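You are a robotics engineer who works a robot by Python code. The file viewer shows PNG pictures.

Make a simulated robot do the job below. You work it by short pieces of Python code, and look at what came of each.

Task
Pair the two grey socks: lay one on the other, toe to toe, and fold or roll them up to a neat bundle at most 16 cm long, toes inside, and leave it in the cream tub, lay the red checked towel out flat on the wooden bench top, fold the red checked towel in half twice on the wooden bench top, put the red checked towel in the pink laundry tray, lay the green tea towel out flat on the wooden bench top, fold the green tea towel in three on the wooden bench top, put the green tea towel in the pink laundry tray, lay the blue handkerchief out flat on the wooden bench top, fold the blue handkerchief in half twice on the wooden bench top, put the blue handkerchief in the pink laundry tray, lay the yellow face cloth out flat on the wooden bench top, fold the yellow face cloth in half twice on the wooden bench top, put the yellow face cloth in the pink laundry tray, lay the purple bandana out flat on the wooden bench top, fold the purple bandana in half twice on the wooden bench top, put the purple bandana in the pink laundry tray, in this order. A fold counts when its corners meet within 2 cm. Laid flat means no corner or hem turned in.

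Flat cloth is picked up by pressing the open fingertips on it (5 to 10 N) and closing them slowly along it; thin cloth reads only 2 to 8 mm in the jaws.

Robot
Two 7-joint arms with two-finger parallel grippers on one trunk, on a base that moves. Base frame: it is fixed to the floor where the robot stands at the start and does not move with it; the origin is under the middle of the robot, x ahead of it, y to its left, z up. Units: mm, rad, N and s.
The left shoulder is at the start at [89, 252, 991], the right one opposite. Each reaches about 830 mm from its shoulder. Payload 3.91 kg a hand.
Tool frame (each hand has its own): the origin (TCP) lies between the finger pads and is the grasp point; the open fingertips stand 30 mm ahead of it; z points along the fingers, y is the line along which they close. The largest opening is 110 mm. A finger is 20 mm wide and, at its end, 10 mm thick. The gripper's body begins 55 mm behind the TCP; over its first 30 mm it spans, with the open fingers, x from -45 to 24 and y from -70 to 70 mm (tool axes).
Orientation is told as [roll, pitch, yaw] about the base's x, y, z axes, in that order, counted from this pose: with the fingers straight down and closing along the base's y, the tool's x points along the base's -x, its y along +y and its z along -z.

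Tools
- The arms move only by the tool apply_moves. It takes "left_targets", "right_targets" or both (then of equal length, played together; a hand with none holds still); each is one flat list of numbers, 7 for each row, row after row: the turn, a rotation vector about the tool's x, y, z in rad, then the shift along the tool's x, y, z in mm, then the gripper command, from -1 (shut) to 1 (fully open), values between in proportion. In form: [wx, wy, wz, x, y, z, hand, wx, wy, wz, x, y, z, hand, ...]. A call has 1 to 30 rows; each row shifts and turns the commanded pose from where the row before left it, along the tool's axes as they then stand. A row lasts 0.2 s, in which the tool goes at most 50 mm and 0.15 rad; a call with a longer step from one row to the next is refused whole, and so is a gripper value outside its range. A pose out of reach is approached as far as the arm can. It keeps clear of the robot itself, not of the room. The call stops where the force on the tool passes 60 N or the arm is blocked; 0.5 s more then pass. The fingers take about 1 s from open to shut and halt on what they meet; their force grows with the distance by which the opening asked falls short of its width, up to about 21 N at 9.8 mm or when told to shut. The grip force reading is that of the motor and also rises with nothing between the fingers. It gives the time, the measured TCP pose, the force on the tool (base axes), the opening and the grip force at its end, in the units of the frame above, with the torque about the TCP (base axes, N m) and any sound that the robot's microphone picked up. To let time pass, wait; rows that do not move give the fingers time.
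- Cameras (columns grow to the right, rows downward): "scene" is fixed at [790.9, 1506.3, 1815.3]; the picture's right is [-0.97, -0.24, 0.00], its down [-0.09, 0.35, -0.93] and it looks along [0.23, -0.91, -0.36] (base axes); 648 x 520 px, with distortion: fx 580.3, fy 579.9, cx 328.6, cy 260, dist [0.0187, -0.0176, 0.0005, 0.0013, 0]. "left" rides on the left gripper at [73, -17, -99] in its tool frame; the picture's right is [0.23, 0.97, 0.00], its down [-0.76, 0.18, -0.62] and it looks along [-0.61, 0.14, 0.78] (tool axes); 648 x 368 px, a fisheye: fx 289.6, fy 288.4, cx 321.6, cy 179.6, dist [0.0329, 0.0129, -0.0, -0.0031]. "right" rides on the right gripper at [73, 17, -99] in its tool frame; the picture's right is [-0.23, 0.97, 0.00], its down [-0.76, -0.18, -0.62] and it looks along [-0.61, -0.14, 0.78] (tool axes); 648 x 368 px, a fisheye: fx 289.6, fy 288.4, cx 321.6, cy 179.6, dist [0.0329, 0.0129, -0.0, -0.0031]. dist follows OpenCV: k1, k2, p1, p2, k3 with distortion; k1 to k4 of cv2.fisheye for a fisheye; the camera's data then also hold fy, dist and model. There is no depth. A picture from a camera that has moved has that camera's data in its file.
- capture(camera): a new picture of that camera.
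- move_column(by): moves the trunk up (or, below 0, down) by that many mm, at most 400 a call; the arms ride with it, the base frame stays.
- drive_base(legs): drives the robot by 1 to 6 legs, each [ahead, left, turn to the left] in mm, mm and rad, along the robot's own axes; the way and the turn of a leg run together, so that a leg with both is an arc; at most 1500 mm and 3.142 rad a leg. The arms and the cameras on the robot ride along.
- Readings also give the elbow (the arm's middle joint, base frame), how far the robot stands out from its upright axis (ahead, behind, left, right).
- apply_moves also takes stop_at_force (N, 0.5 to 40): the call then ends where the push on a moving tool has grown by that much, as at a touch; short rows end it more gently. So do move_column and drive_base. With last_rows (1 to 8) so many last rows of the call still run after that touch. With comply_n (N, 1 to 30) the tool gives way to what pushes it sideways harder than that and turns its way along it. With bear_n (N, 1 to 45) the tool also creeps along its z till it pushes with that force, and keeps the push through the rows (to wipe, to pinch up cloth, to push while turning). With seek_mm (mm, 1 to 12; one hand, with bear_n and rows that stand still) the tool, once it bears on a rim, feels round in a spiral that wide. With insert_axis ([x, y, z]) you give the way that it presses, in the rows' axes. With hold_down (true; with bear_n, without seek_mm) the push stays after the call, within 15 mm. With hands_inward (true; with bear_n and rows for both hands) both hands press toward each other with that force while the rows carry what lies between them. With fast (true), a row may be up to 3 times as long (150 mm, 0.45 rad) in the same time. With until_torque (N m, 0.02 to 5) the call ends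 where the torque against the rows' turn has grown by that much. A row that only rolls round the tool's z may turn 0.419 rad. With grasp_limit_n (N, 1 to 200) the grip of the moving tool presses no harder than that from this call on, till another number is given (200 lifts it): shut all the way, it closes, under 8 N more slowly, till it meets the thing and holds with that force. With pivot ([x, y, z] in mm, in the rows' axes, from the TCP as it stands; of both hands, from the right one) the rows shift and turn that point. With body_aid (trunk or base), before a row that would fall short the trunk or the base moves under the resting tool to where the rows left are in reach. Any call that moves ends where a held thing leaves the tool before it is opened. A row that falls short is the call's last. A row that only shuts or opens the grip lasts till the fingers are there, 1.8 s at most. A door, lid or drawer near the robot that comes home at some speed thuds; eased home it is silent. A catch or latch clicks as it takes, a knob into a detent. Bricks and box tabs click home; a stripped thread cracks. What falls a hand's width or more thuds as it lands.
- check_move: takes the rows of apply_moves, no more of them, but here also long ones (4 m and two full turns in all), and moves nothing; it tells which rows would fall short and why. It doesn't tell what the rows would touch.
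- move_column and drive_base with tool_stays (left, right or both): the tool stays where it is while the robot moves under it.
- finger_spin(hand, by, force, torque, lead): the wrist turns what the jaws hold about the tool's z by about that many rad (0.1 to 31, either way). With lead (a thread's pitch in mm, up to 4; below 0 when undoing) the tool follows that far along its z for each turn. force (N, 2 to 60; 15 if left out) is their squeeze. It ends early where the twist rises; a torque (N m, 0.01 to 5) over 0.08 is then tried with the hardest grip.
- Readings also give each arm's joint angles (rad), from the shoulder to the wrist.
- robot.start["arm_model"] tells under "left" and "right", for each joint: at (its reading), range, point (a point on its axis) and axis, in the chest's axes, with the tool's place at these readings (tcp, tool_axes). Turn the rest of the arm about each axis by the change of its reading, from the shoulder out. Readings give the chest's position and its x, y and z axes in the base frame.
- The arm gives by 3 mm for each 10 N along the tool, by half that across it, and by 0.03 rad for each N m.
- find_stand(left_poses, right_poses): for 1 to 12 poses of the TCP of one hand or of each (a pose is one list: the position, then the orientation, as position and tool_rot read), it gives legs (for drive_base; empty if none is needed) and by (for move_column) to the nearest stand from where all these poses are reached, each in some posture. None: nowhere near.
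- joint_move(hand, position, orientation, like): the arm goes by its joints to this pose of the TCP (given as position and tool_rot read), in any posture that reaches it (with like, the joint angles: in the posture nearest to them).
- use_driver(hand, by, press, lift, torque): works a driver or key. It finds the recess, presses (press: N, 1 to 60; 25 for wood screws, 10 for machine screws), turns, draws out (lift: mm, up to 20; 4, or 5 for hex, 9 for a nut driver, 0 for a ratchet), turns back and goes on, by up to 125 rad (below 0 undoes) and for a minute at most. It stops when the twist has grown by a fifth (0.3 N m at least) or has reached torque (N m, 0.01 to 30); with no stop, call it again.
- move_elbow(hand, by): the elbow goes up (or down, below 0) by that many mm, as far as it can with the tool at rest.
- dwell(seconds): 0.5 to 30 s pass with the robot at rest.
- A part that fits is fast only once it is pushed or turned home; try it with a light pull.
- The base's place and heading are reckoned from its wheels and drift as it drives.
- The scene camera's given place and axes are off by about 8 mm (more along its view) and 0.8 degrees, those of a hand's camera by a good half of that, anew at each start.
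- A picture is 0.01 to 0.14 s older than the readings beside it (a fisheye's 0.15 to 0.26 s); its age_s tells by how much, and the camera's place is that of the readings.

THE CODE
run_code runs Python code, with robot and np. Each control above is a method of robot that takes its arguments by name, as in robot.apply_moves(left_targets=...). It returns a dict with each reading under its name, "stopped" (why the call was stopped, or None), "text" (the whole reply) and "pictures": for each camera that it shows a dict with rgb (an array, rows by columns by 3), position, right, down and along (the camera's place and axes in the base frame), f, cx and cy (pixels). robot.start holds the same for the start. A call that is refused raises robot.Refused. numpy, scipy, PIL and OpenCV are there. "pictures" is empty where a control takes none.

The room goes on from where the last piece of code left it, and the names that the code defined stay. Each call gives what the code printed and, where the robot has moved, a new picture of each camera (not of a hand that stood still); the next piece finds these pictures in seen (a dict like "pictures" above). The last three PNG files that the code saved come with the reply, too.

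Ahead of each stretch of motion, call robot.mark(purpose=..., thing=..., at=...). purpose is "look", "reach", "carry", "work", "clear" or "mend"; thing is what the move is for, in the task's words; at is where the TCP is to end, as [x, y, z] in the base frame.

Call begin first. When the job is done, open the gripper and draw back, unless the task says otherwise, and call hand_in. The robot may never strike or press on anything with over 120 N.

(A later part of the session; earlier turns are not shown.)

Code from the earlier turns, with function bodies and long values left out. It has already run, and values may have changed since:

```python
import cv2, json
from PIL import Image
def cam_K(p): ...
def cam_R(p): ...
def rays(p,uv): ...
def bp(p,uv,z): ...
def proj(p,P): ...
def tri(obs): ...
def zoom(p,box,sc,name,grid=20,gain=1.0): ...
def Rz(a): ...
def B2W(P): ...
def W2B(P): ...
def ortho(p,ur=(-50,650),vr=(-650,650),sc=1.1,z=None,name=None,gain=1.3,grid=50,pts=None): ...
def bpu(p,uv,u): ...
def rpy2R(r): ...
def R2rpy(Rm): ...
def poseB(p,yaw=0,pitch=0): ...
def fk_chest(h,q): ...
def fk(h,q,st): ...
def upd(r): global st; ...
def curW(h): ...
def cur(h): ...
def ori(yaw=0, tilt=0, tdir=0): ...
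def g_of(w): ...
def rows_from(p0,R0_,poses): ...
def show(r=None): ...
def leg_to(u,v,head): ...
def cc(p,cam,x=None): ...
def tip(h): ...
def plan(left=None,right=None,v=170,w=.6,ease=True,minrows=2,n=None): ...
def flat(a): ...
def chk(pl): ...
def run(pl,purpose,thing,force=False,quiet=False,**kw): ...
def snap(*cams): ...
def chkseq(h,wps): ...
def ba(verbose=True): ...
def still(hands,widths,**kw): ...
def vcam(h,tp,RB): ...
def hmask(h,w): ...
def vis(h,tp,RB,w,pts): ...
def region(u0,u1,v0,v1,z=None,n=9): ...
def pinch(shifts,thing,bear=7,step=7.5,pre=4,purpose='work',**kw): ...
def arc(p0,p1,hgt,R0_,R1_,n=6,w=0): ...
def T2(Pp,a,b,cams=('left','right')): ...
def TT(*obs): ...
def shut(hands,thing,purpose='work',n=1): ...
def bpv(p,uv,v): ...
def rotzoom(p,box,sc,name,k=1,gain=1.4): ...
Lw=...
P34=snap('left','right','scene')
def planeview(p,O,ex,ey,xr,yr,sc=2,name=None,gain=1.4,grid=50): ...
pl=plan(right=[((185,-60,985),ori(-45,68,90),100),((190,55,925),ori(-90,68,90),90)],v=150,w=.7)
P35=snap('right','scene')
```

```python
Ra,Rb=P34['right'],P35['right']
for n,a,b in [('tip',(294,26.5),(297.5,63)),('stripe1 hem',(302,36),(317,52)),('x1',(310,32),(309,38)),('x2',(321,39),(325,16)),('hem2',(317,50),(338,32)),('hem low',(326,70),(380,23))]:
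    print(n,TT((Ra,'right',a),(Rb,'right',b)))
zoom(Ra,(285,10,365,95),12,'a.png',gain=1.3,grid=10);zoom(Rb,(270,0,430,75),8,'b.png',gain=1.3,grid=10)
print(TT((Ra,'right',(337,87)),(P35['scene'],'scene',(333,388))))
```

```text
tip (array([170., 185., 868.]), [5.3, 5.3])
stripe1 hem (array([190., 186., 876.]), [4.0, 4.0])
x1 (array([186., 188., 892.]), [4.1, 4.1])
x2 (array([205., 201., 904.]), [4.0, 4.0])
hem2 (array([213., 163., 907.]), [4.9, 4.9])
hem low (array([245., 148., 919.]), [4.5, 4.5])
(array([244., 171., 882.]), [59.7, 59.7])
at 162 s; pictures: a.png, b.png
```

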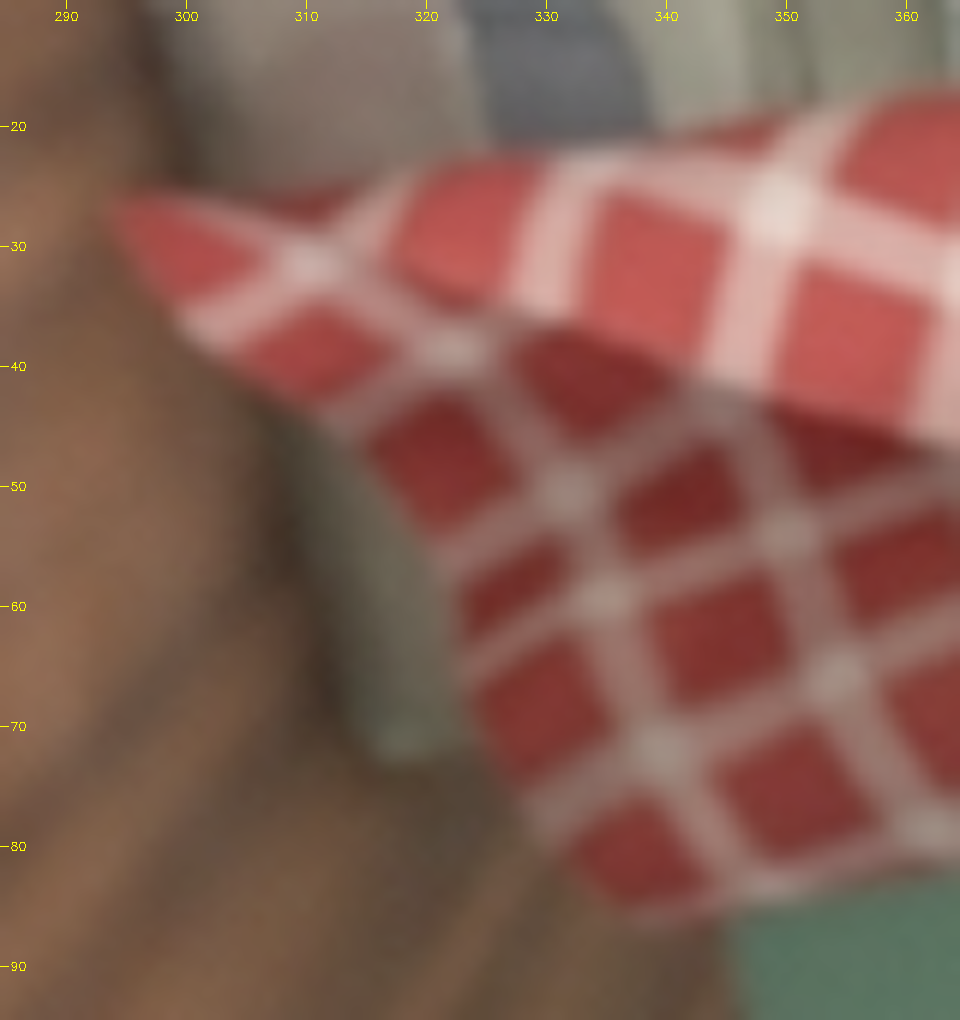

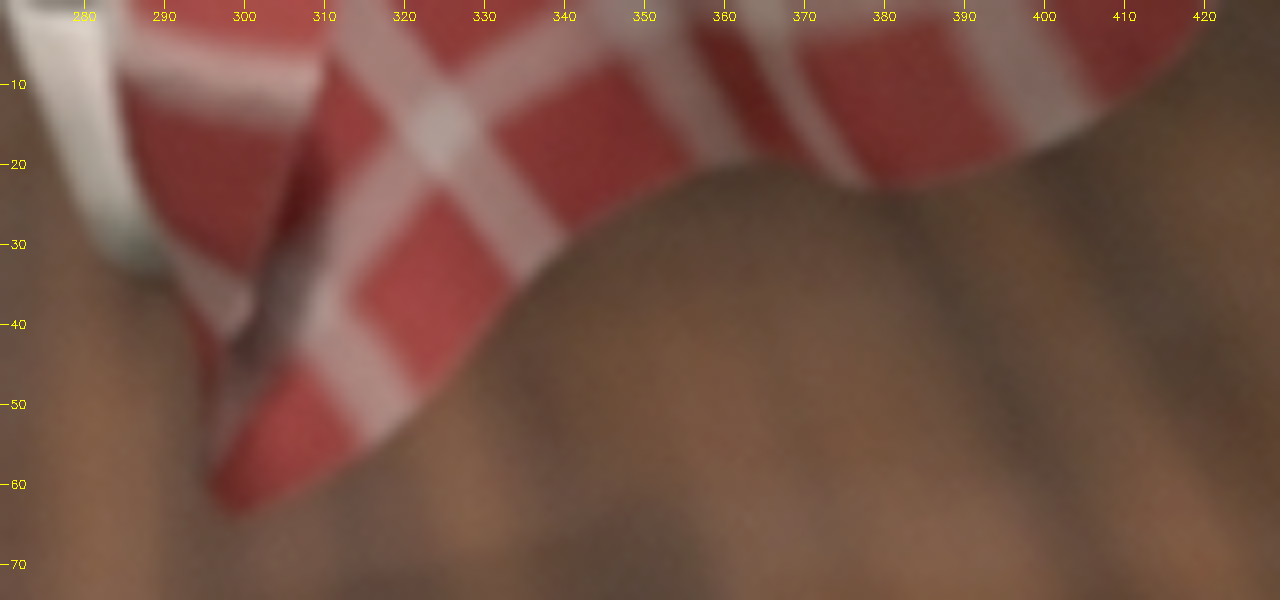

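```python
o=ori(-90,68,90)
r=run(plan(right=[((184,150,892),o,60)],v=110),'reach','red checked towel',quiet=True)
P36=snap('right');Rc=P36['right']
zoom(Rc,(200,0,460,200),5,'a.png',gain=1.3,grid=10)
print(proj(cc(Rc,'right'),B2W([(170,185,868),(186,188,892)])))
```

```text
[[308.44916179 119.76562958]
 [324.46943187  84.89119941]]
at 164 s; pictures: scene, right, a.png
```

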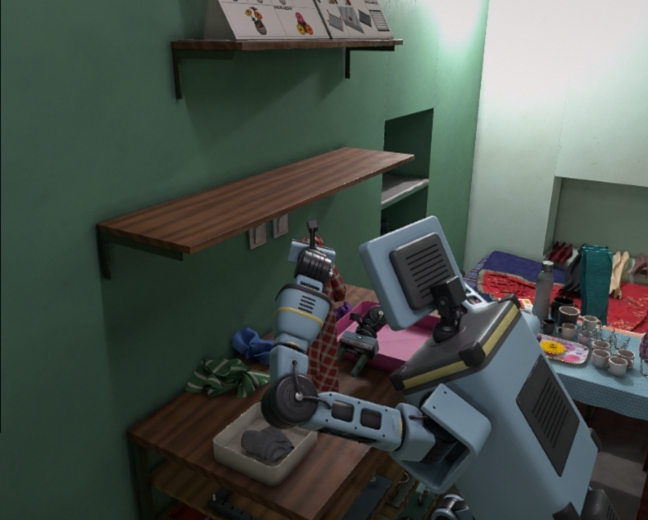

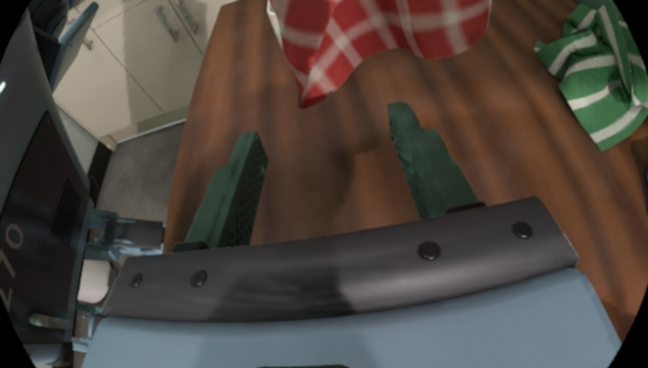

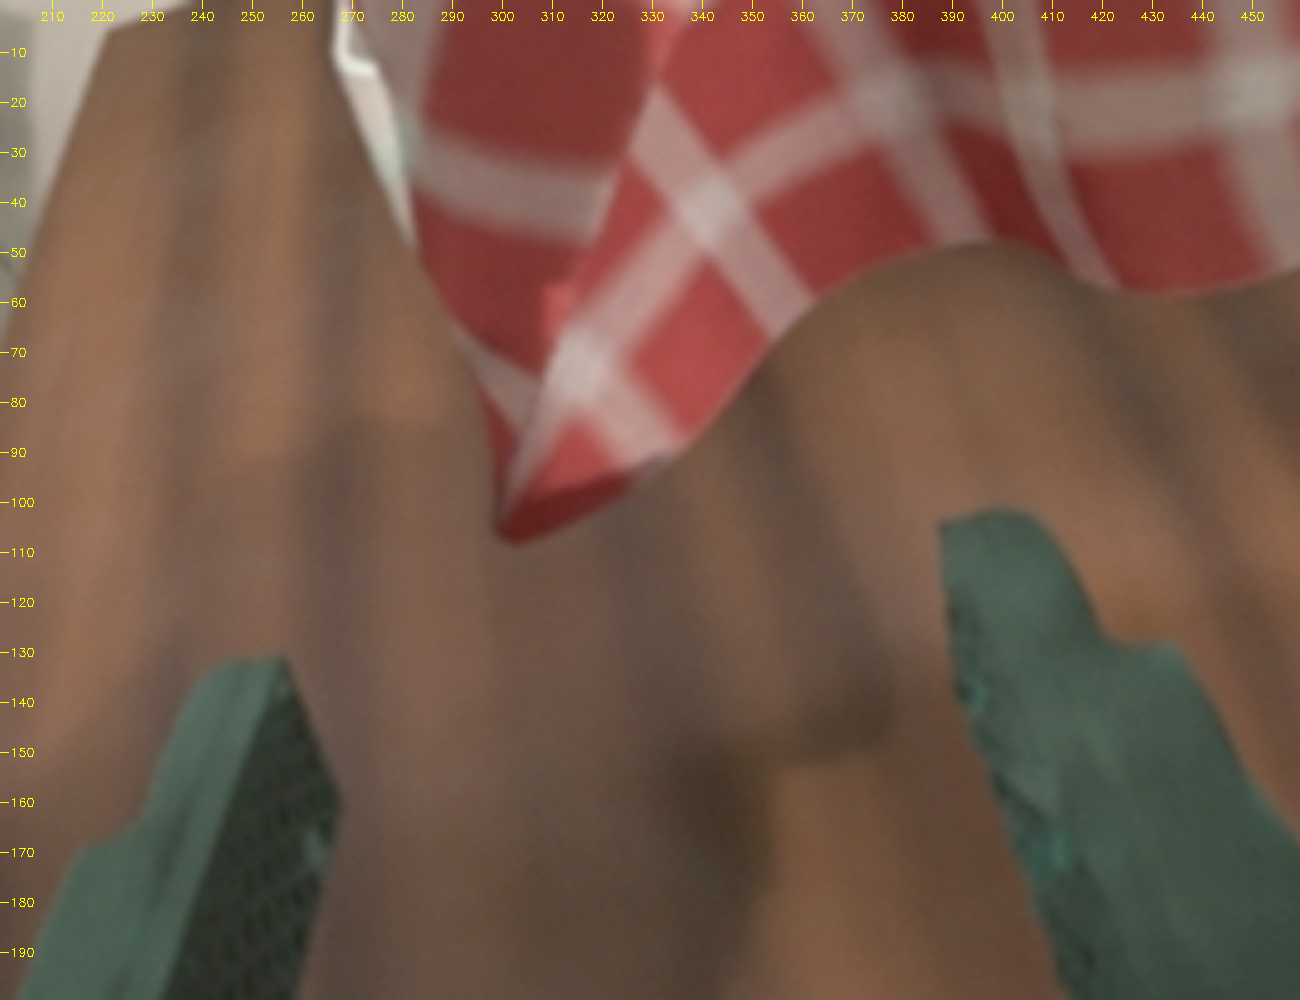

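```python
for n,a,b in [('tip',(297.5,63),(301,107.5)),('stripe1 hem',(317,52),(331,91)),('x1',(309,38),(315,73)),('x2',(325,16),(341,41)),('hem2',(337,32),(357,64)),('left hem',(291,30),(292,65))]:
    print(n,TT((Rb,'right',a),(Rc,'right',b)))
print(TT((Ra,'right',(294,26.5)),(Rc,'right',(301,107.5))),TT((Ra,'right',(310,32)),(Rc,'right',(315,73))))
```

```text
tip (array([163., 211., 855.]), [0.1, 0.1])
stripe1 hem (array([186., 218., 858.]), [0.8, 0.8])
x1 (array([180., 222., 875.]), [1.1, 1.1])
x2 (array([202., 233., 890.]), [0.2, 0.2])
hem2 (array([210., 228., 871.]), [0.3, 0.3])
left hem (array([169., 205., 899.]), [0.0, 0.0])
(array([170., 197., 862.]), [6.4, 6.4]) (array([186., 199., 888.]), [6.1, 6.1])
at 164 s; pictures: none, as the robot has not moved
```

```python
o=ori(-120,65,60);G=np.array([183,221,864.])
r=run(plan(right=[(G-45*o[:,2],o,50),(G,o,50)],v=80,w=.5),'reach','red checked towel',quiet=True)
P37=snap('right')
def shut(hands,thing,purpose='work'):
    robot.mark(purpose=purpose,thing=thing,at=flat(curW(hands[0])[0]));return still(hands,[7,0])
zoom(P37['right'],(200,0,460,200),4,'a.png',gain=1.3,grid=10)
```

```text
at 166 s; pictures: scene, right, a.png
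```

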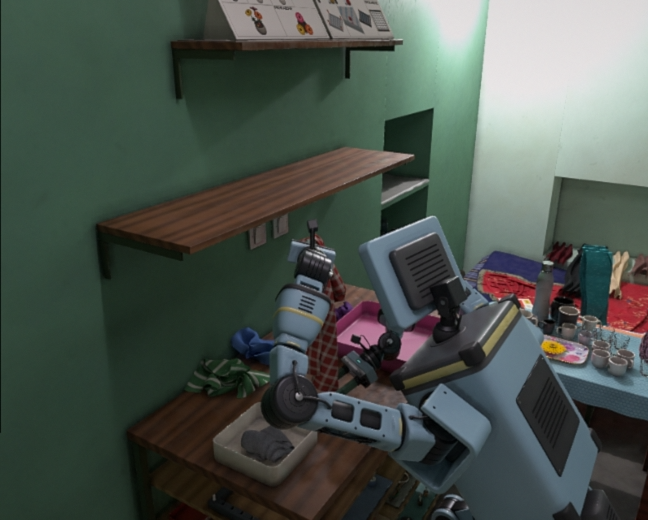

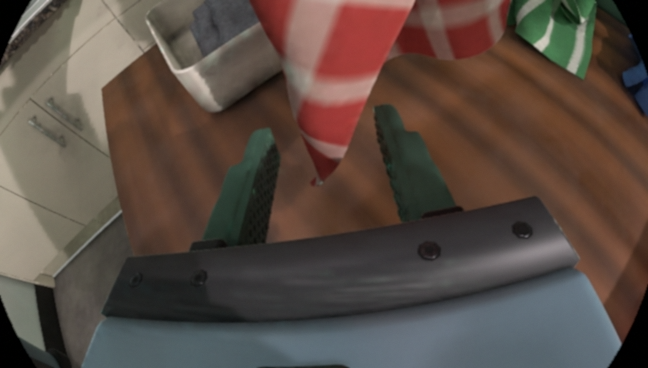

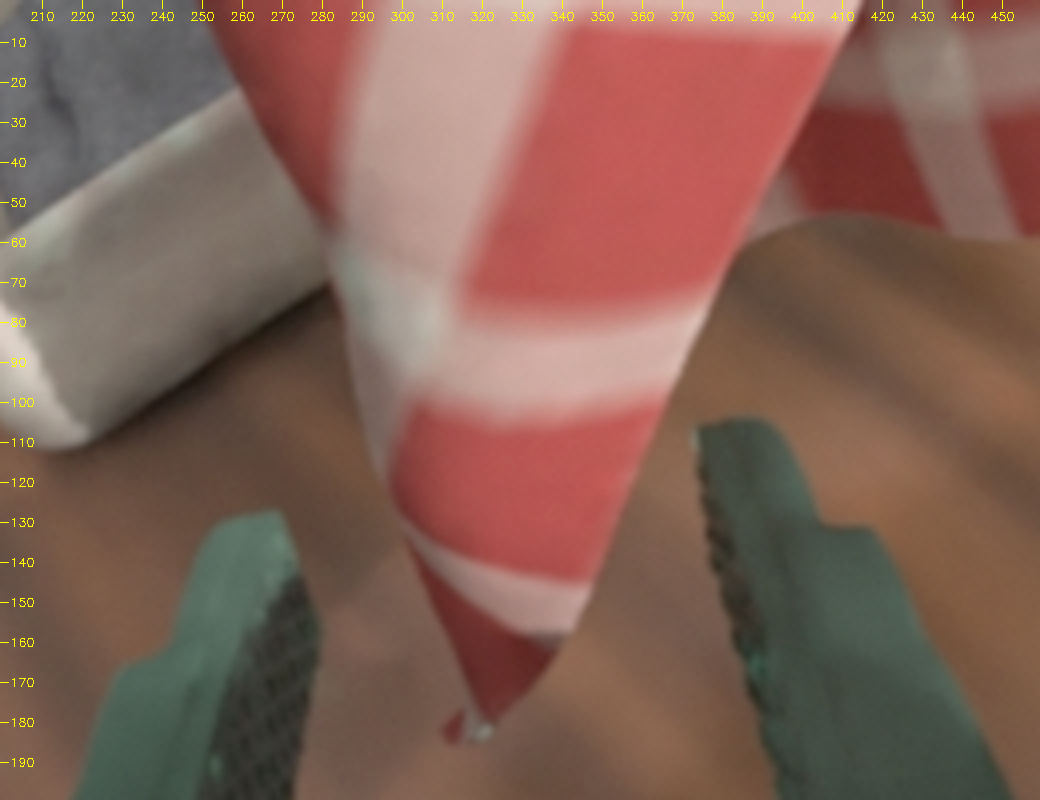

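```python
print(proj(cc(P37['right'],'right'),B2W([(164,210,855),(170,197,862)])))
r=shut(['right'],'red checked towel')
zoom(snap('right')['right'],(200,0,460,220),4,'a.png',gain=1.3,grid=10)
```

```text
[[311.91985465 180.71022915]
 [333.74209546 185.65236237]]
t 167.4 stopped: None
left: tcp[ 236.5  233.6 1294.9] tip[ 253.7  209.1 1292.7] z[ 0.57 -0.82 -0.07] y[-0.8  -0.54 -0.26] w=2.5 gf=17.3 F=[0.3, -0.2, 0.1] q=[ 2.65  0.76 -1.11  1.79 -1.48  0.76  0.13] el=[  36.  612. 1118.]
right: tcp[171.2 197.8 878.1] tip[184.7 221.4 865.4] z[ 0.45  0.79 -0.42] y[ 0.87 -0.5   0.  ] w=2.0 gf=16.6 F=[0.1, 0.0, -0.7] q=[ 2.78  0.34 -2.26  2.31 -0.07 -0.62 -0.98] el=[  93. -194. 1150.]
at 168 s; pictures: scene, right, a.png
```

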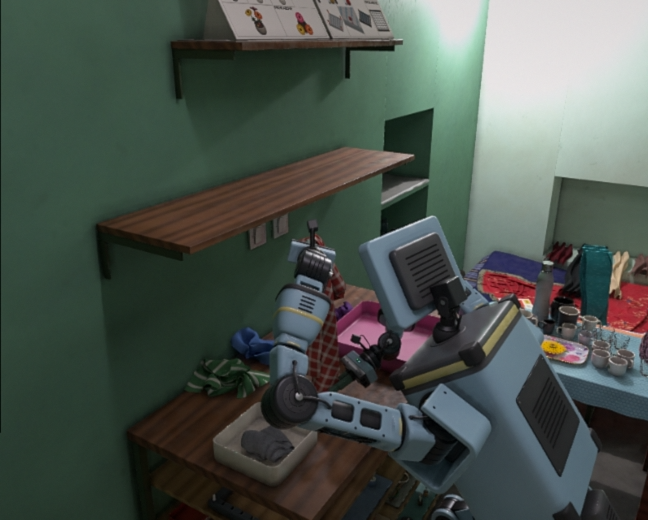

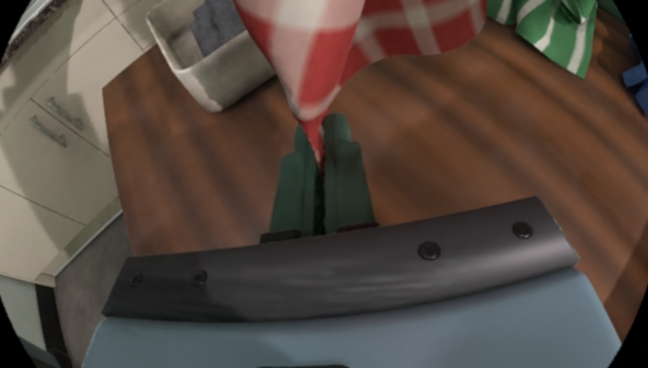

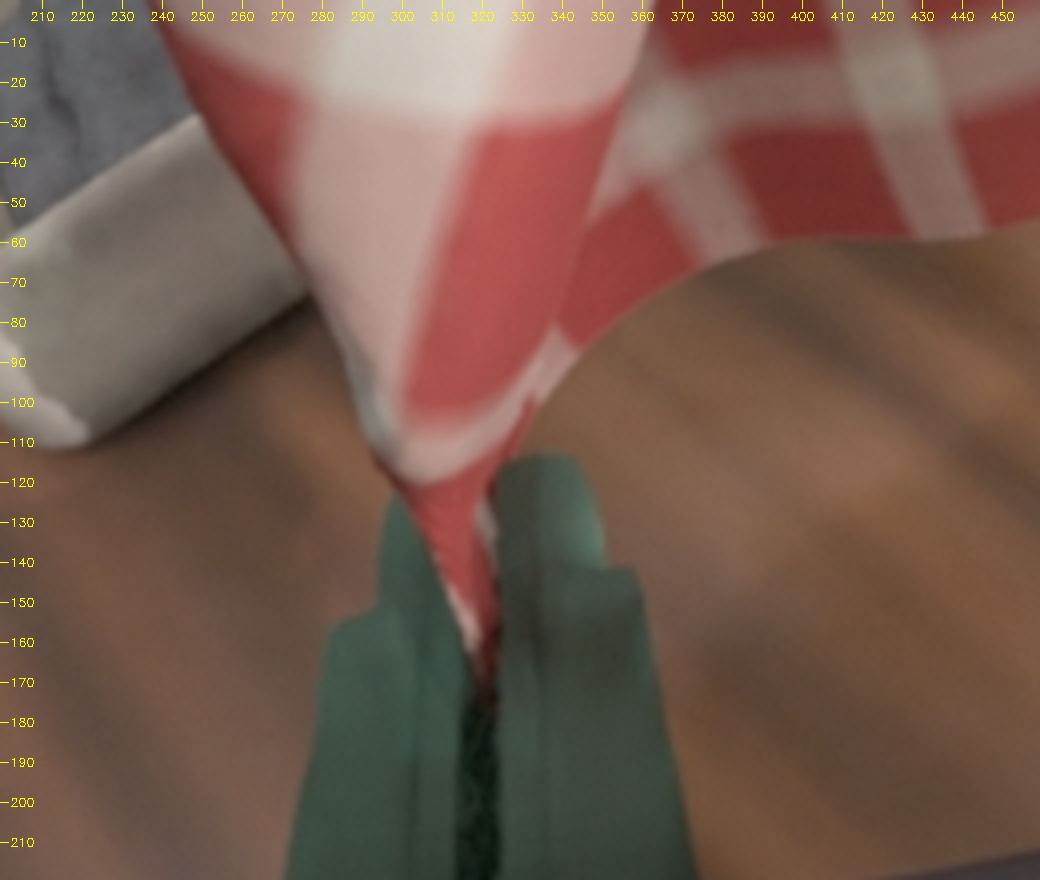

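```python
Lw=[((258,270,1240),ori(105,78,-58),0),((265,340,1070),ori(100,55,-65))]
Rw=[((205,130,960),ori(-115,68,62),0),((235,20,1140),ori(-110,72,60))]
pl=plan(left=Lw,right=Rw,v=140)
r=run(pl,'work','red checked towel')
P38=snap('left','right','scene')
zoom(P38['scene'],(240,240,420,440),6,'a.png',gain=1.5,grid=20)
```

```text
CHECK: right hand would fall short: row 11, 12, 13 (row 11: joint 7 at its end (1 is at the shoulder); short by 22.0 mm and 0.017 rad; another posture of the arm reaches the last pose; with body_aid the robot looks for a place from which the rows are in reach)
Traceback (most recent call last):
  File "code79", line 5, in <module>
    r=run(pl,'work','red checked towel')
  File "code15", line 45, in run
    if not force: raise RuntimeError('not in reach')
                  ^^^^^^^^^^^^^^^^^^^^^^^^^^^^^^^^^^
RuntimeError: not in reach
at 169 s; pictures: scene
```

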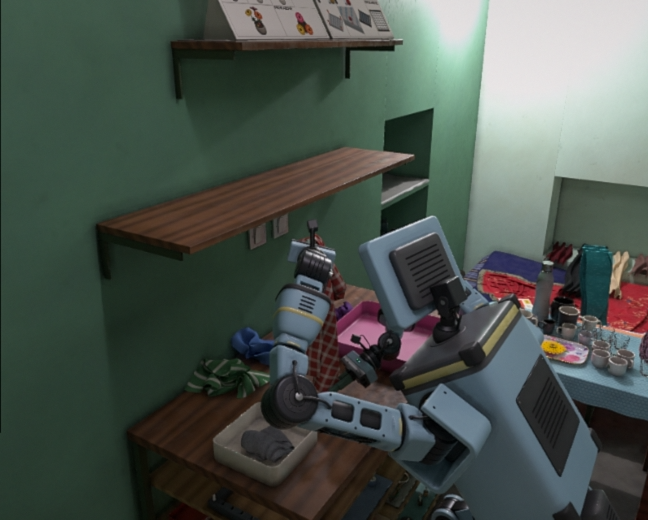

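```python
Lw=[((255,230,1285),ori(108,84,-56),0),((258,275,1220),ori(105,76,-58),0),((265,340,1070),ori(100,55,-65))]
for Rw in ([((186,150,900),ori(-90,62,92),0),((205,85,1000),ori(-92,62,88),0),((235,20,1140),ori(-105,70,68))],):
    pl=plan(left=Lw,right=Rw,v=140);print(chk(pl))
r=run(pl,'work','red checked towel')
P38=snap('left','right','scene')
zoom(P38['scene'],(240,240,420,440),6,'a.png',gain=1.5,grid=20)
```

```text
every row is in reach
rows 17
t 173.2 stopped: None
left: tcp[ 254.7  361.  1088.1] tip[ 265.   338.8 1070.8] z[ 0.34 -0.74 -0.58] y[-0.94 -0.27 -0.21] w=2.8 gf=17.4 F=[1.3, 0.9, 0.1] q=[ 2.35  1.05 -1.13  1.82 -1.07  1.18 -0.54] el=[  -7.  681. 1038.]
right: tcp[ 222.5   -6.3 1149.7] tip[ 233.2   19.8 1139.5] z[ 0.35  0.87 -0.34] y[ 0.93 -0.34  0.11] w=2.0 gf=16.1 F=[0.0, 0.0, 0.0] q=[ 2.63  1.08 -1.41  1.93 -0.86  0.8  -0.4 ] el=[ -22. -383. 1078.]
at 174 s; pictures: scene, right, left, a.png
```

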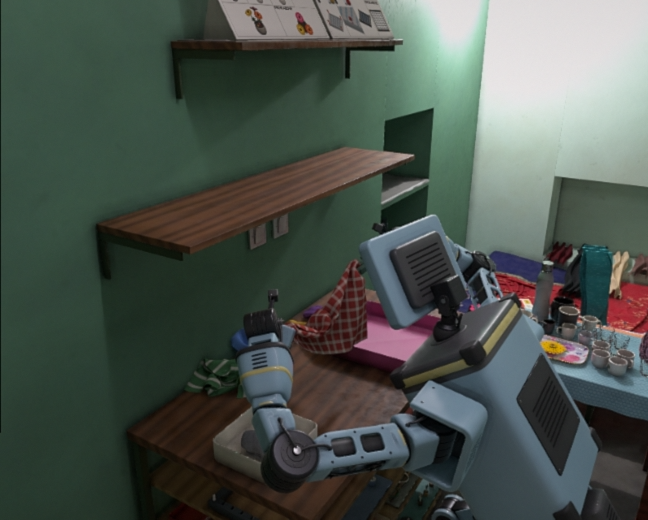

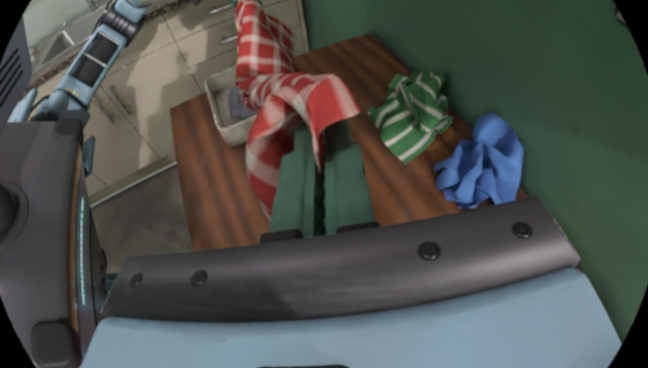

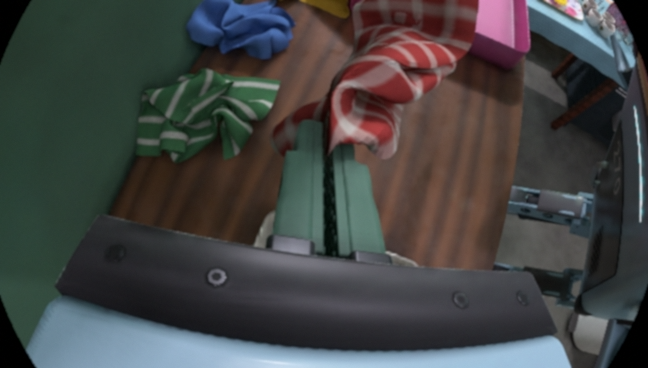

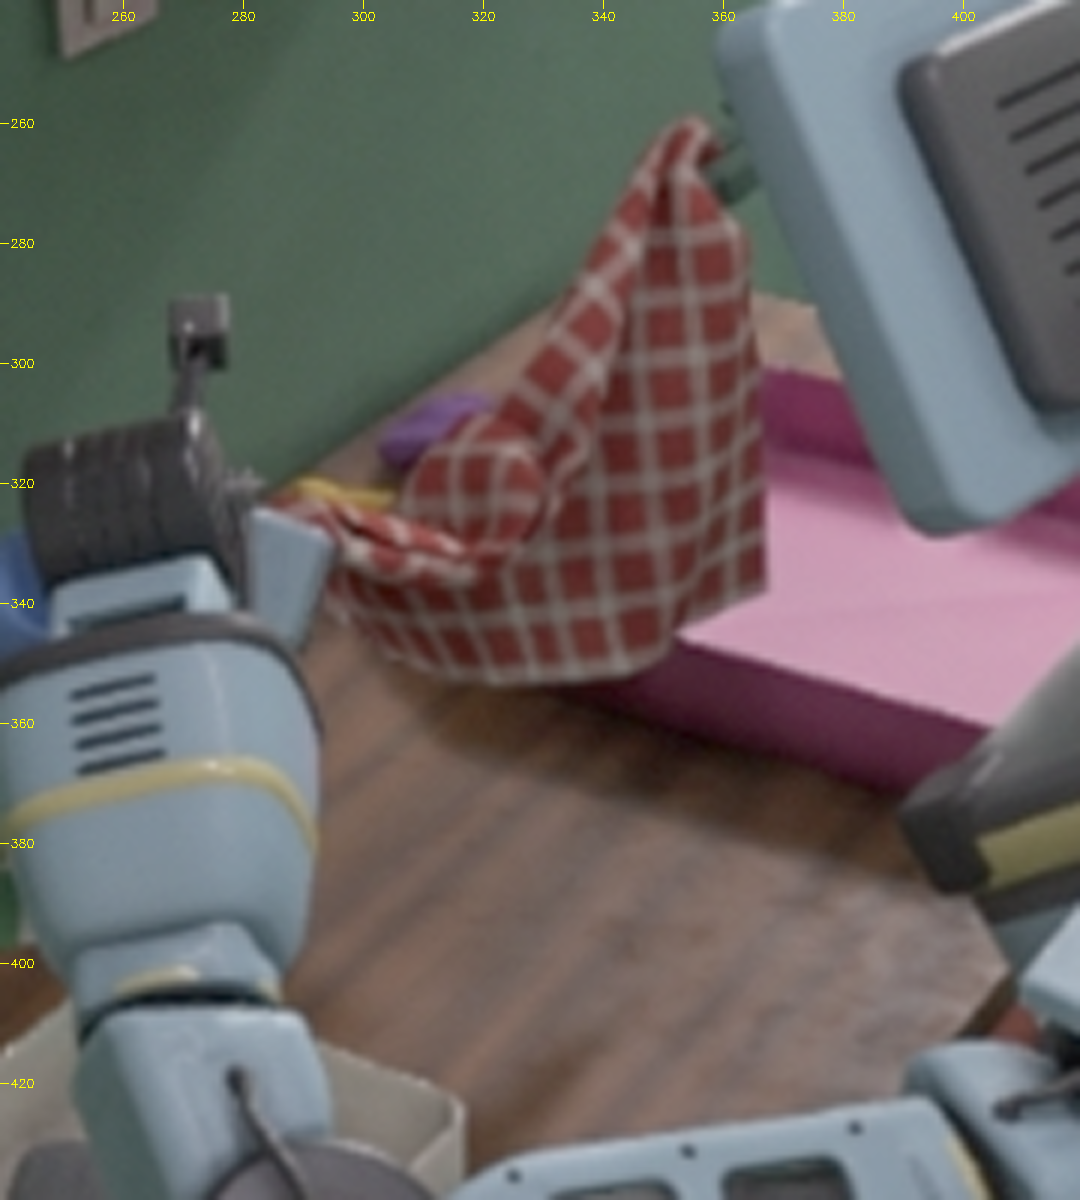

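```python
r=run(plan(left=[((264,335,1062),ori(100,48,-65),50)],n=3,ease=False),'clear','red checked towel',quiet=True)
Lw=[((262,385,1085),ori(80,55,-70),80),((250,420,1060),ori(30,65,-85),100)]
Rw=[((240,50,1200),ori(-105,76,66),0),((245,90,1265),ori(-108,82,62))]
r=run(plan(left=Lw,right=Rw,v=120),'clear','red checked towel')
P39=snap('left','right','scene')
zoom(P39['scene'],(240,220,420,440),5,'a.png',gain=1.5,grid=20)
```

```text
rows 12
t 181.2 stopped: None
left: tcp[ 248.7  447.  1071.8] tip[ 251.1  420.  1058.9] z[ 0.08 -0.9  -0.43] y[-0.45  0.35 -0.82] w=100.1 gf=0.0 F=[0.7, -0.8, 0.3] q=[ 2.08  1.11 -0.89  1.54 -0.71  1.46 -2.  ] el=[-18. 690. 991.]
right: tcp[ 232.2   65.  1268.5] tip[ 246.2   91.2 1264.2] z[ 0.47  0.87 -0.14] y[ 0.88 -0.44  0.17] w=2.0 gf=16.5 F=[0.4, -0.6, -0.9] q=[ 2.7   0.82 -1.25  1.78 -1.18  0.71 -0.03] el=[  24. -328. 1120.]
at 182 s; pictures: scene, right, left, a.png
```

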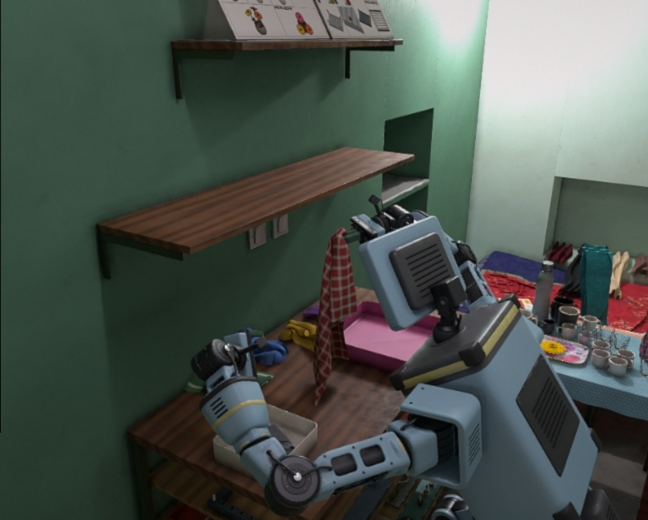

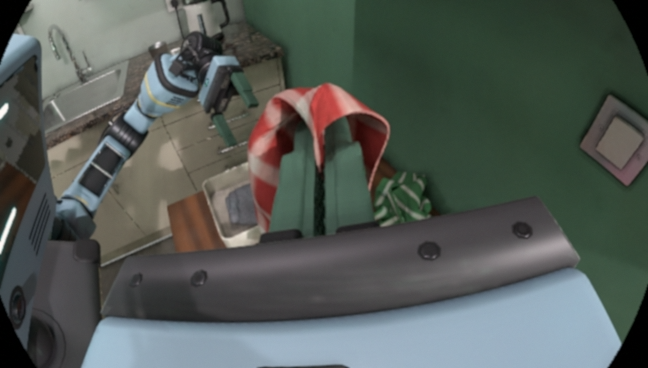

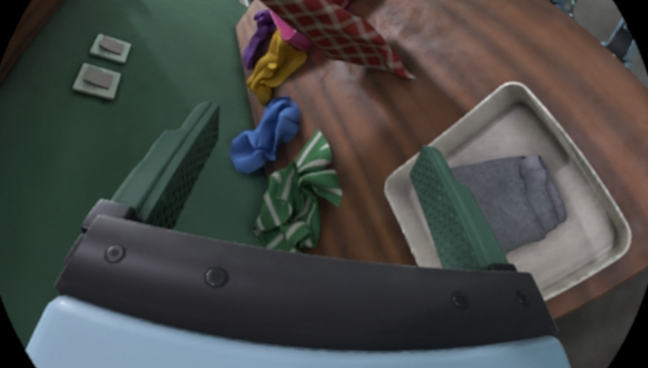

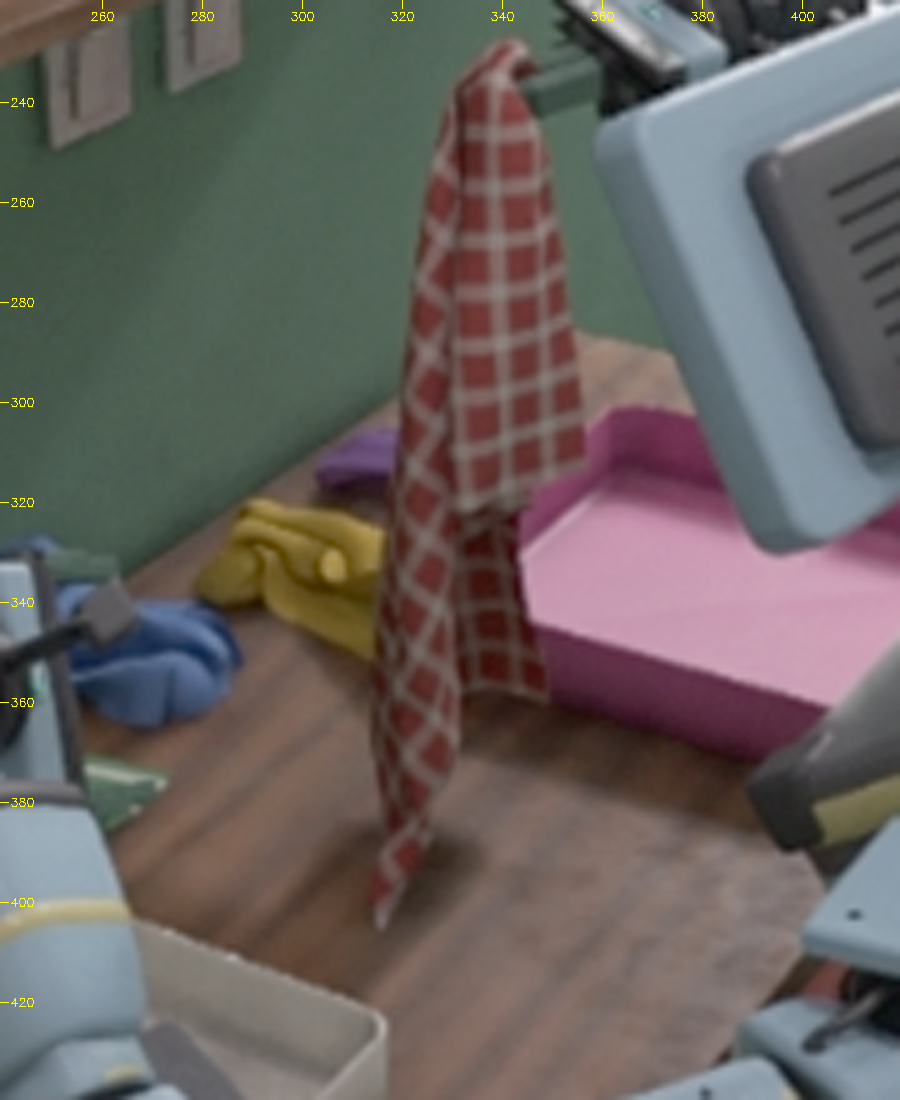

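```python
Sx=cc(P39['scene'],'scene')
print('bottom',TT((P39['scene'],'scene',(316,405)),(P39['left'],'left',(416,79))))
for z in(1000,1020,1040): print(z,W2B(bp(Sx,[(356.5,312),(331,322)],z)).round().tolist())
print(bpv(Sx,[(356.5,312),(349.5,360),(342,227)],90).round())
o=ori(165,72,-62);K=np.array([205,85,1015.])
pl=plan(left=[((215,340,1085),ori(100,70,-72),80),(K-190*o[:,2],o,70)],v=150,w=.7);print(pl['N'],chk(pl),o.round(2))
print(chkseq('left',[((215,340,1085),ori(100,70,-72)),(K-190*o[:,2],o),(K+20*o[:,2],o)]))
```

```text
bottom (array([227., 225., 803.]), [1.1, 1.1])
1000 [[232.0, -19.0, 1000.0], [264.0, 81.0, 1000.0]]
1020 [[213.0, 17.0, 1020.0], [244.0, 114.0, 1020.0]]
1040 [[193.0, 52.0, 1040.0], [224.0, 146.0, 1040.0]]
[[ 173.   90. 1062.]
 [ 193.   90.  896.]
 [ 224.   90. 1311.]]
17 every row is in reach [[ 0.74 -0.5   0.45]
 [ 0.16 -0.52 -0.84]
 [ 0.65  0.7  -0.31]]
every row is in reach
at 183 s; pictures: scene
```

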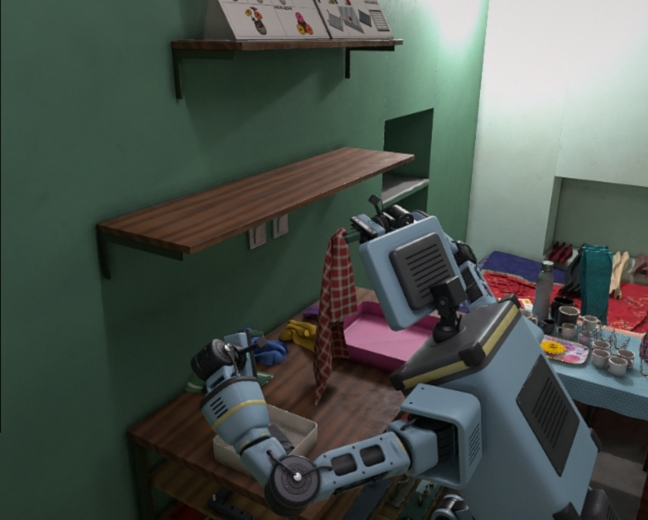

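```python
o=ori(165,72,-65);K=np.array([197,55,1035.])
pl=plan(left=[((190,330,1095),ori(100,70,-75),80),(K-180*o[:,2],o,70)],v=150,w=.72)
r=run(pl,'reach','red checked towel')
P40=snap('left','scene')
zoom(P40['left'],(150,0,520,200),4,'a.png',gain=1.4,grid=10);zoom(P40['scene'],(280,220,400,420),5,'b.png',gain=1.5,grid=10)
```

```text
rows 17
t 187.1 stopped: None
left: tcp[ 111.8  238.8 1101.3] tip[ 123.8  212.9 1092.1] z[ 0.4  -0.86 -0.31] y[-0.48 -0.48  0.73] w=70.4 gf=0.1 F=[0.4, 0.1, 0.0] q=[ 2.63  1.13 -1.34  2.43 -1.41  0.61  1.33] el=[ -37.  690. 1068.]
right: tcp[ 232.5   65.  1268.1] tip[ 246.5   91.2 1263.8] z[ 0.47  0.87 -0.14] y[ 0.88 -0.44  0.17] w=2.0 gf=16.7 F=[0.4, -0.8, 0.1] q=[ 2.7   0.82 -1.25  1.78 -1.18  0.71 -0.03] el=[  24. -328. 1120.]
at 187 s; pictures: scene, left, a.png, b.png
```

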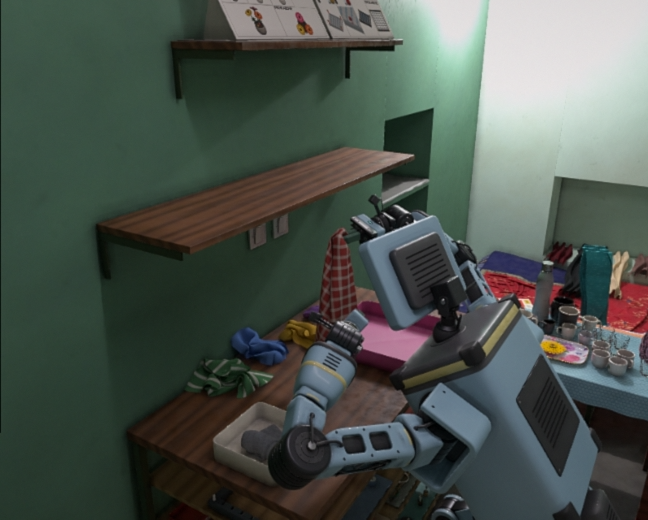

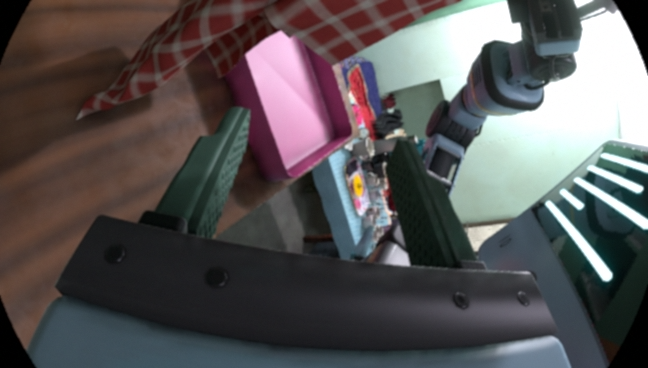

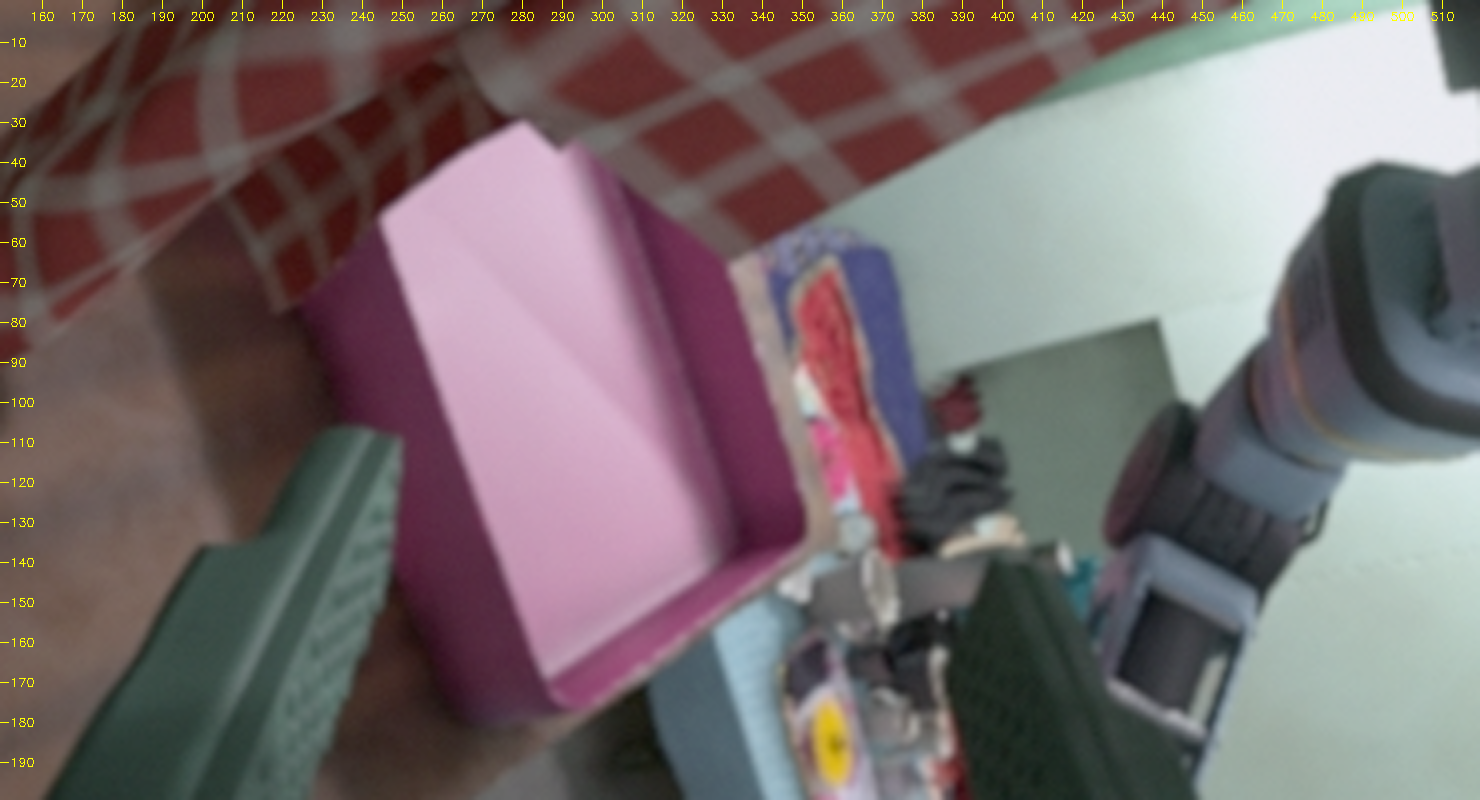

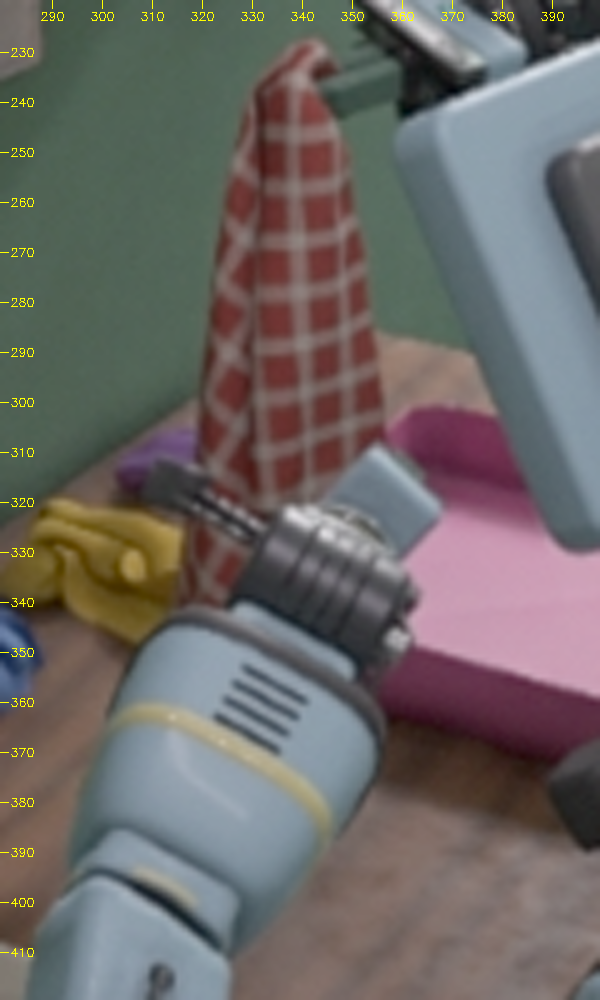

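```python
La=P40['left'];S39=P39['scene']
print(TT((La,'left',(331,65)),(S39,'scene',(356.5,312))),TT((La,'left',(218,77)),(S39,'scene',(349.5,360))),TT((La,'left',(320,52)),(S39,'scene',(350,313))))
r=run(plan(left=[(K-90*o[:,2],o,70)],v=120),'reach','red checked towel',quiet=True)
P41=snap('left');Lb=P41['left']
zoom(Lb,(150,0,520,200),4,'a.png',gain=1.4,grid=10)
```

```text
(array([ 178.,   81., 1055.]), [1.0, 1.0]) (array([242.,   2., 835.]), [0.1, 0.1]) (array([ 190.,   97., 1056.]), [0.9, 0.9])
at 189 s; pictures: scene, left, a.png
```

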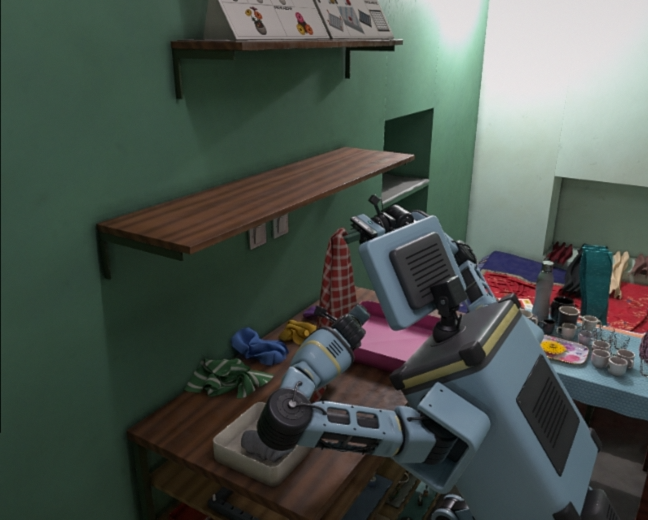

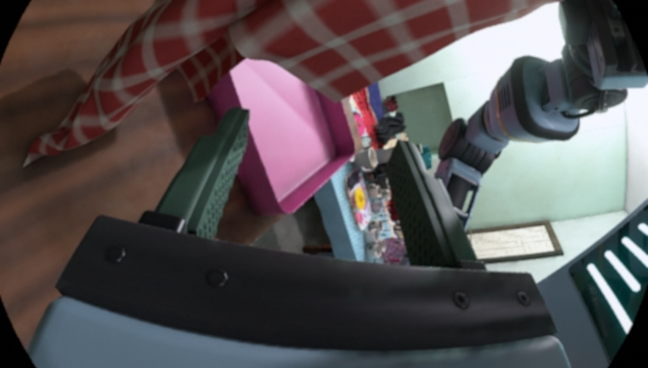

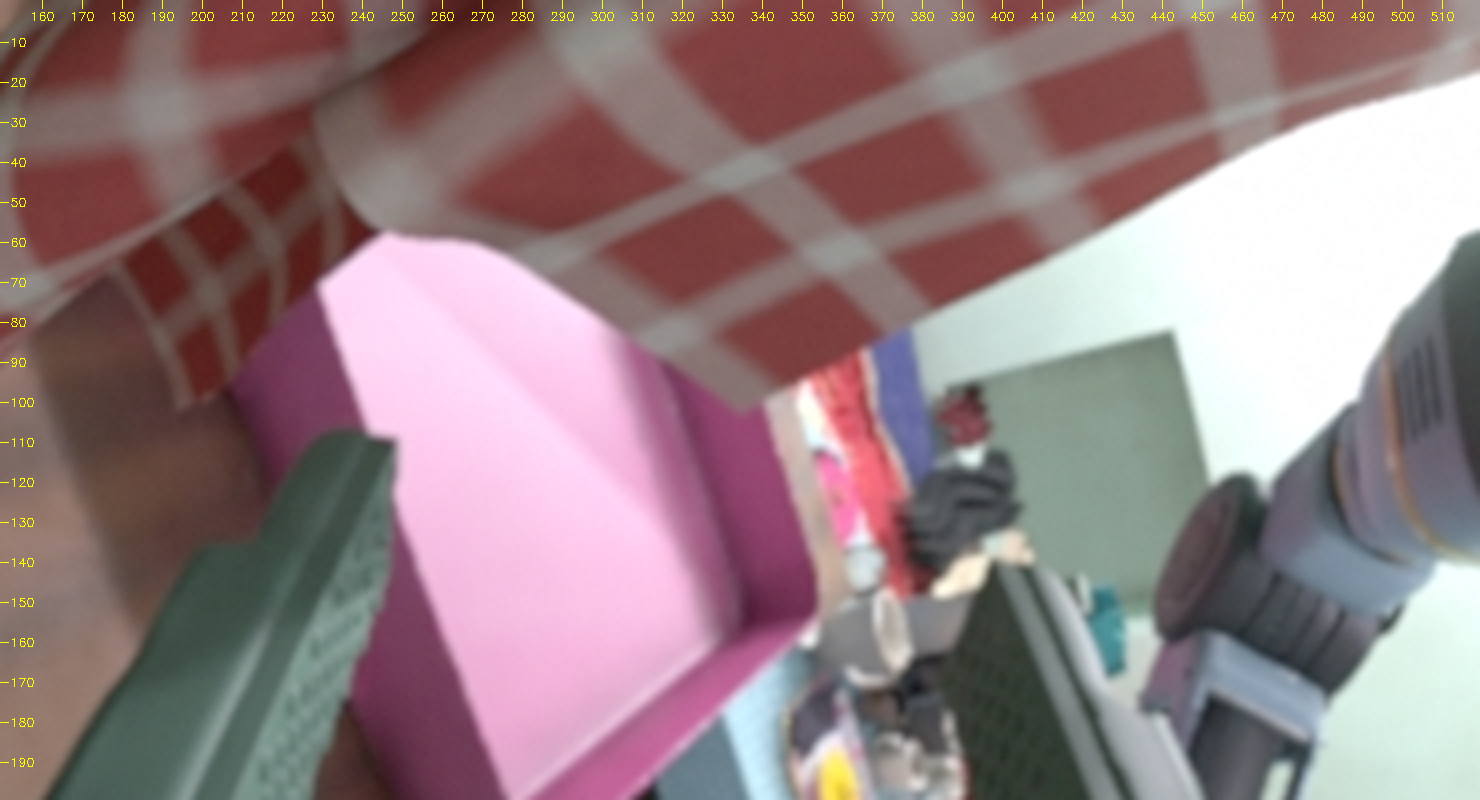

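```python
for n,a,b in [('K',(331,65),(336,102)),('x00',(320,52),(319,83)),('x01',(349,37),(360,62)),('x10',(299,34),(288,63)),('x11',(333,19),(337,43)),('hem1',(362,47),(376,79)),('hem2',(392,32),(417,59))]:
    print(n,TT((La,'left',a),(Lb,'left',b)))
print(TT((La,'left',(331,65)),(Lb,'left',(336,102)),(S39,'scene',(356.5,312))));show()
```

```text
K (array([ 180.,   65., 1048.]), [0.1, 0.1])
x00 (array([ 196.,   66., 1040.]), [0.5, 0.5])
x01 (array([ 203.,   50., 1070.]), [0.4, 0.4])
x10 (array([ 209.,  111., 1048.]), [0.3, 0.3])
x11 (array([ 209.,  112., 1081.]), [1.0, 1.0])
hem1 (array([ 187.,   56., 1080.]), [1.4, 1.4])
hem2 (array([ 195.,   36., 1109.]), [1.8, 1.8])
(array([ 179.,   78., 1054.]), [1.3, 0.7, 1.0])
t 188.7 stopped: None
left: tcp[ 148.7  159.5 1072.6] tip[ 160.6  133.5 1063.4] z[ 0.4  -0.87 -0.31] y[-0.48 -0.48  0.73] w=70.4 gf=0.0 F=[-0.5, 0.4, -0.3] q=[ 2.56  0.83 -1.43  2.34 -1.87  0.59  1.68] el=[  41.  625. 1084.]
right: tcp[ 232.6   65.1 1268.1] tip[ 246.6   91.3 1263.8] z[ 0.47  0.87 -0.14] y[ 0.88 -0.44  0.17] w=2.0 gf=16.2 F=[1.1, -1.0, 0.1] q=[ 2.7   0.82 -1.25  1.78 -1.18  0.7  -0.03] el=[  24. -328. 1120.]
at 189 s; pictures: none, as the robot has not moved
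```

```python
G=np.array([185,81,1061.])+24*o[:,2]
r=run(plan(left=[(G-55*o[:,2],o,84),(G,o,84)],v=90),'reach','red checked towel',quiet=True)
P42=snap('left');zoom(P42['left'],(190,30,470,230),4,'a.png',gain=1.4,grid=10)
```

```text
at 191 s; pictures: scene, left, a.png
```

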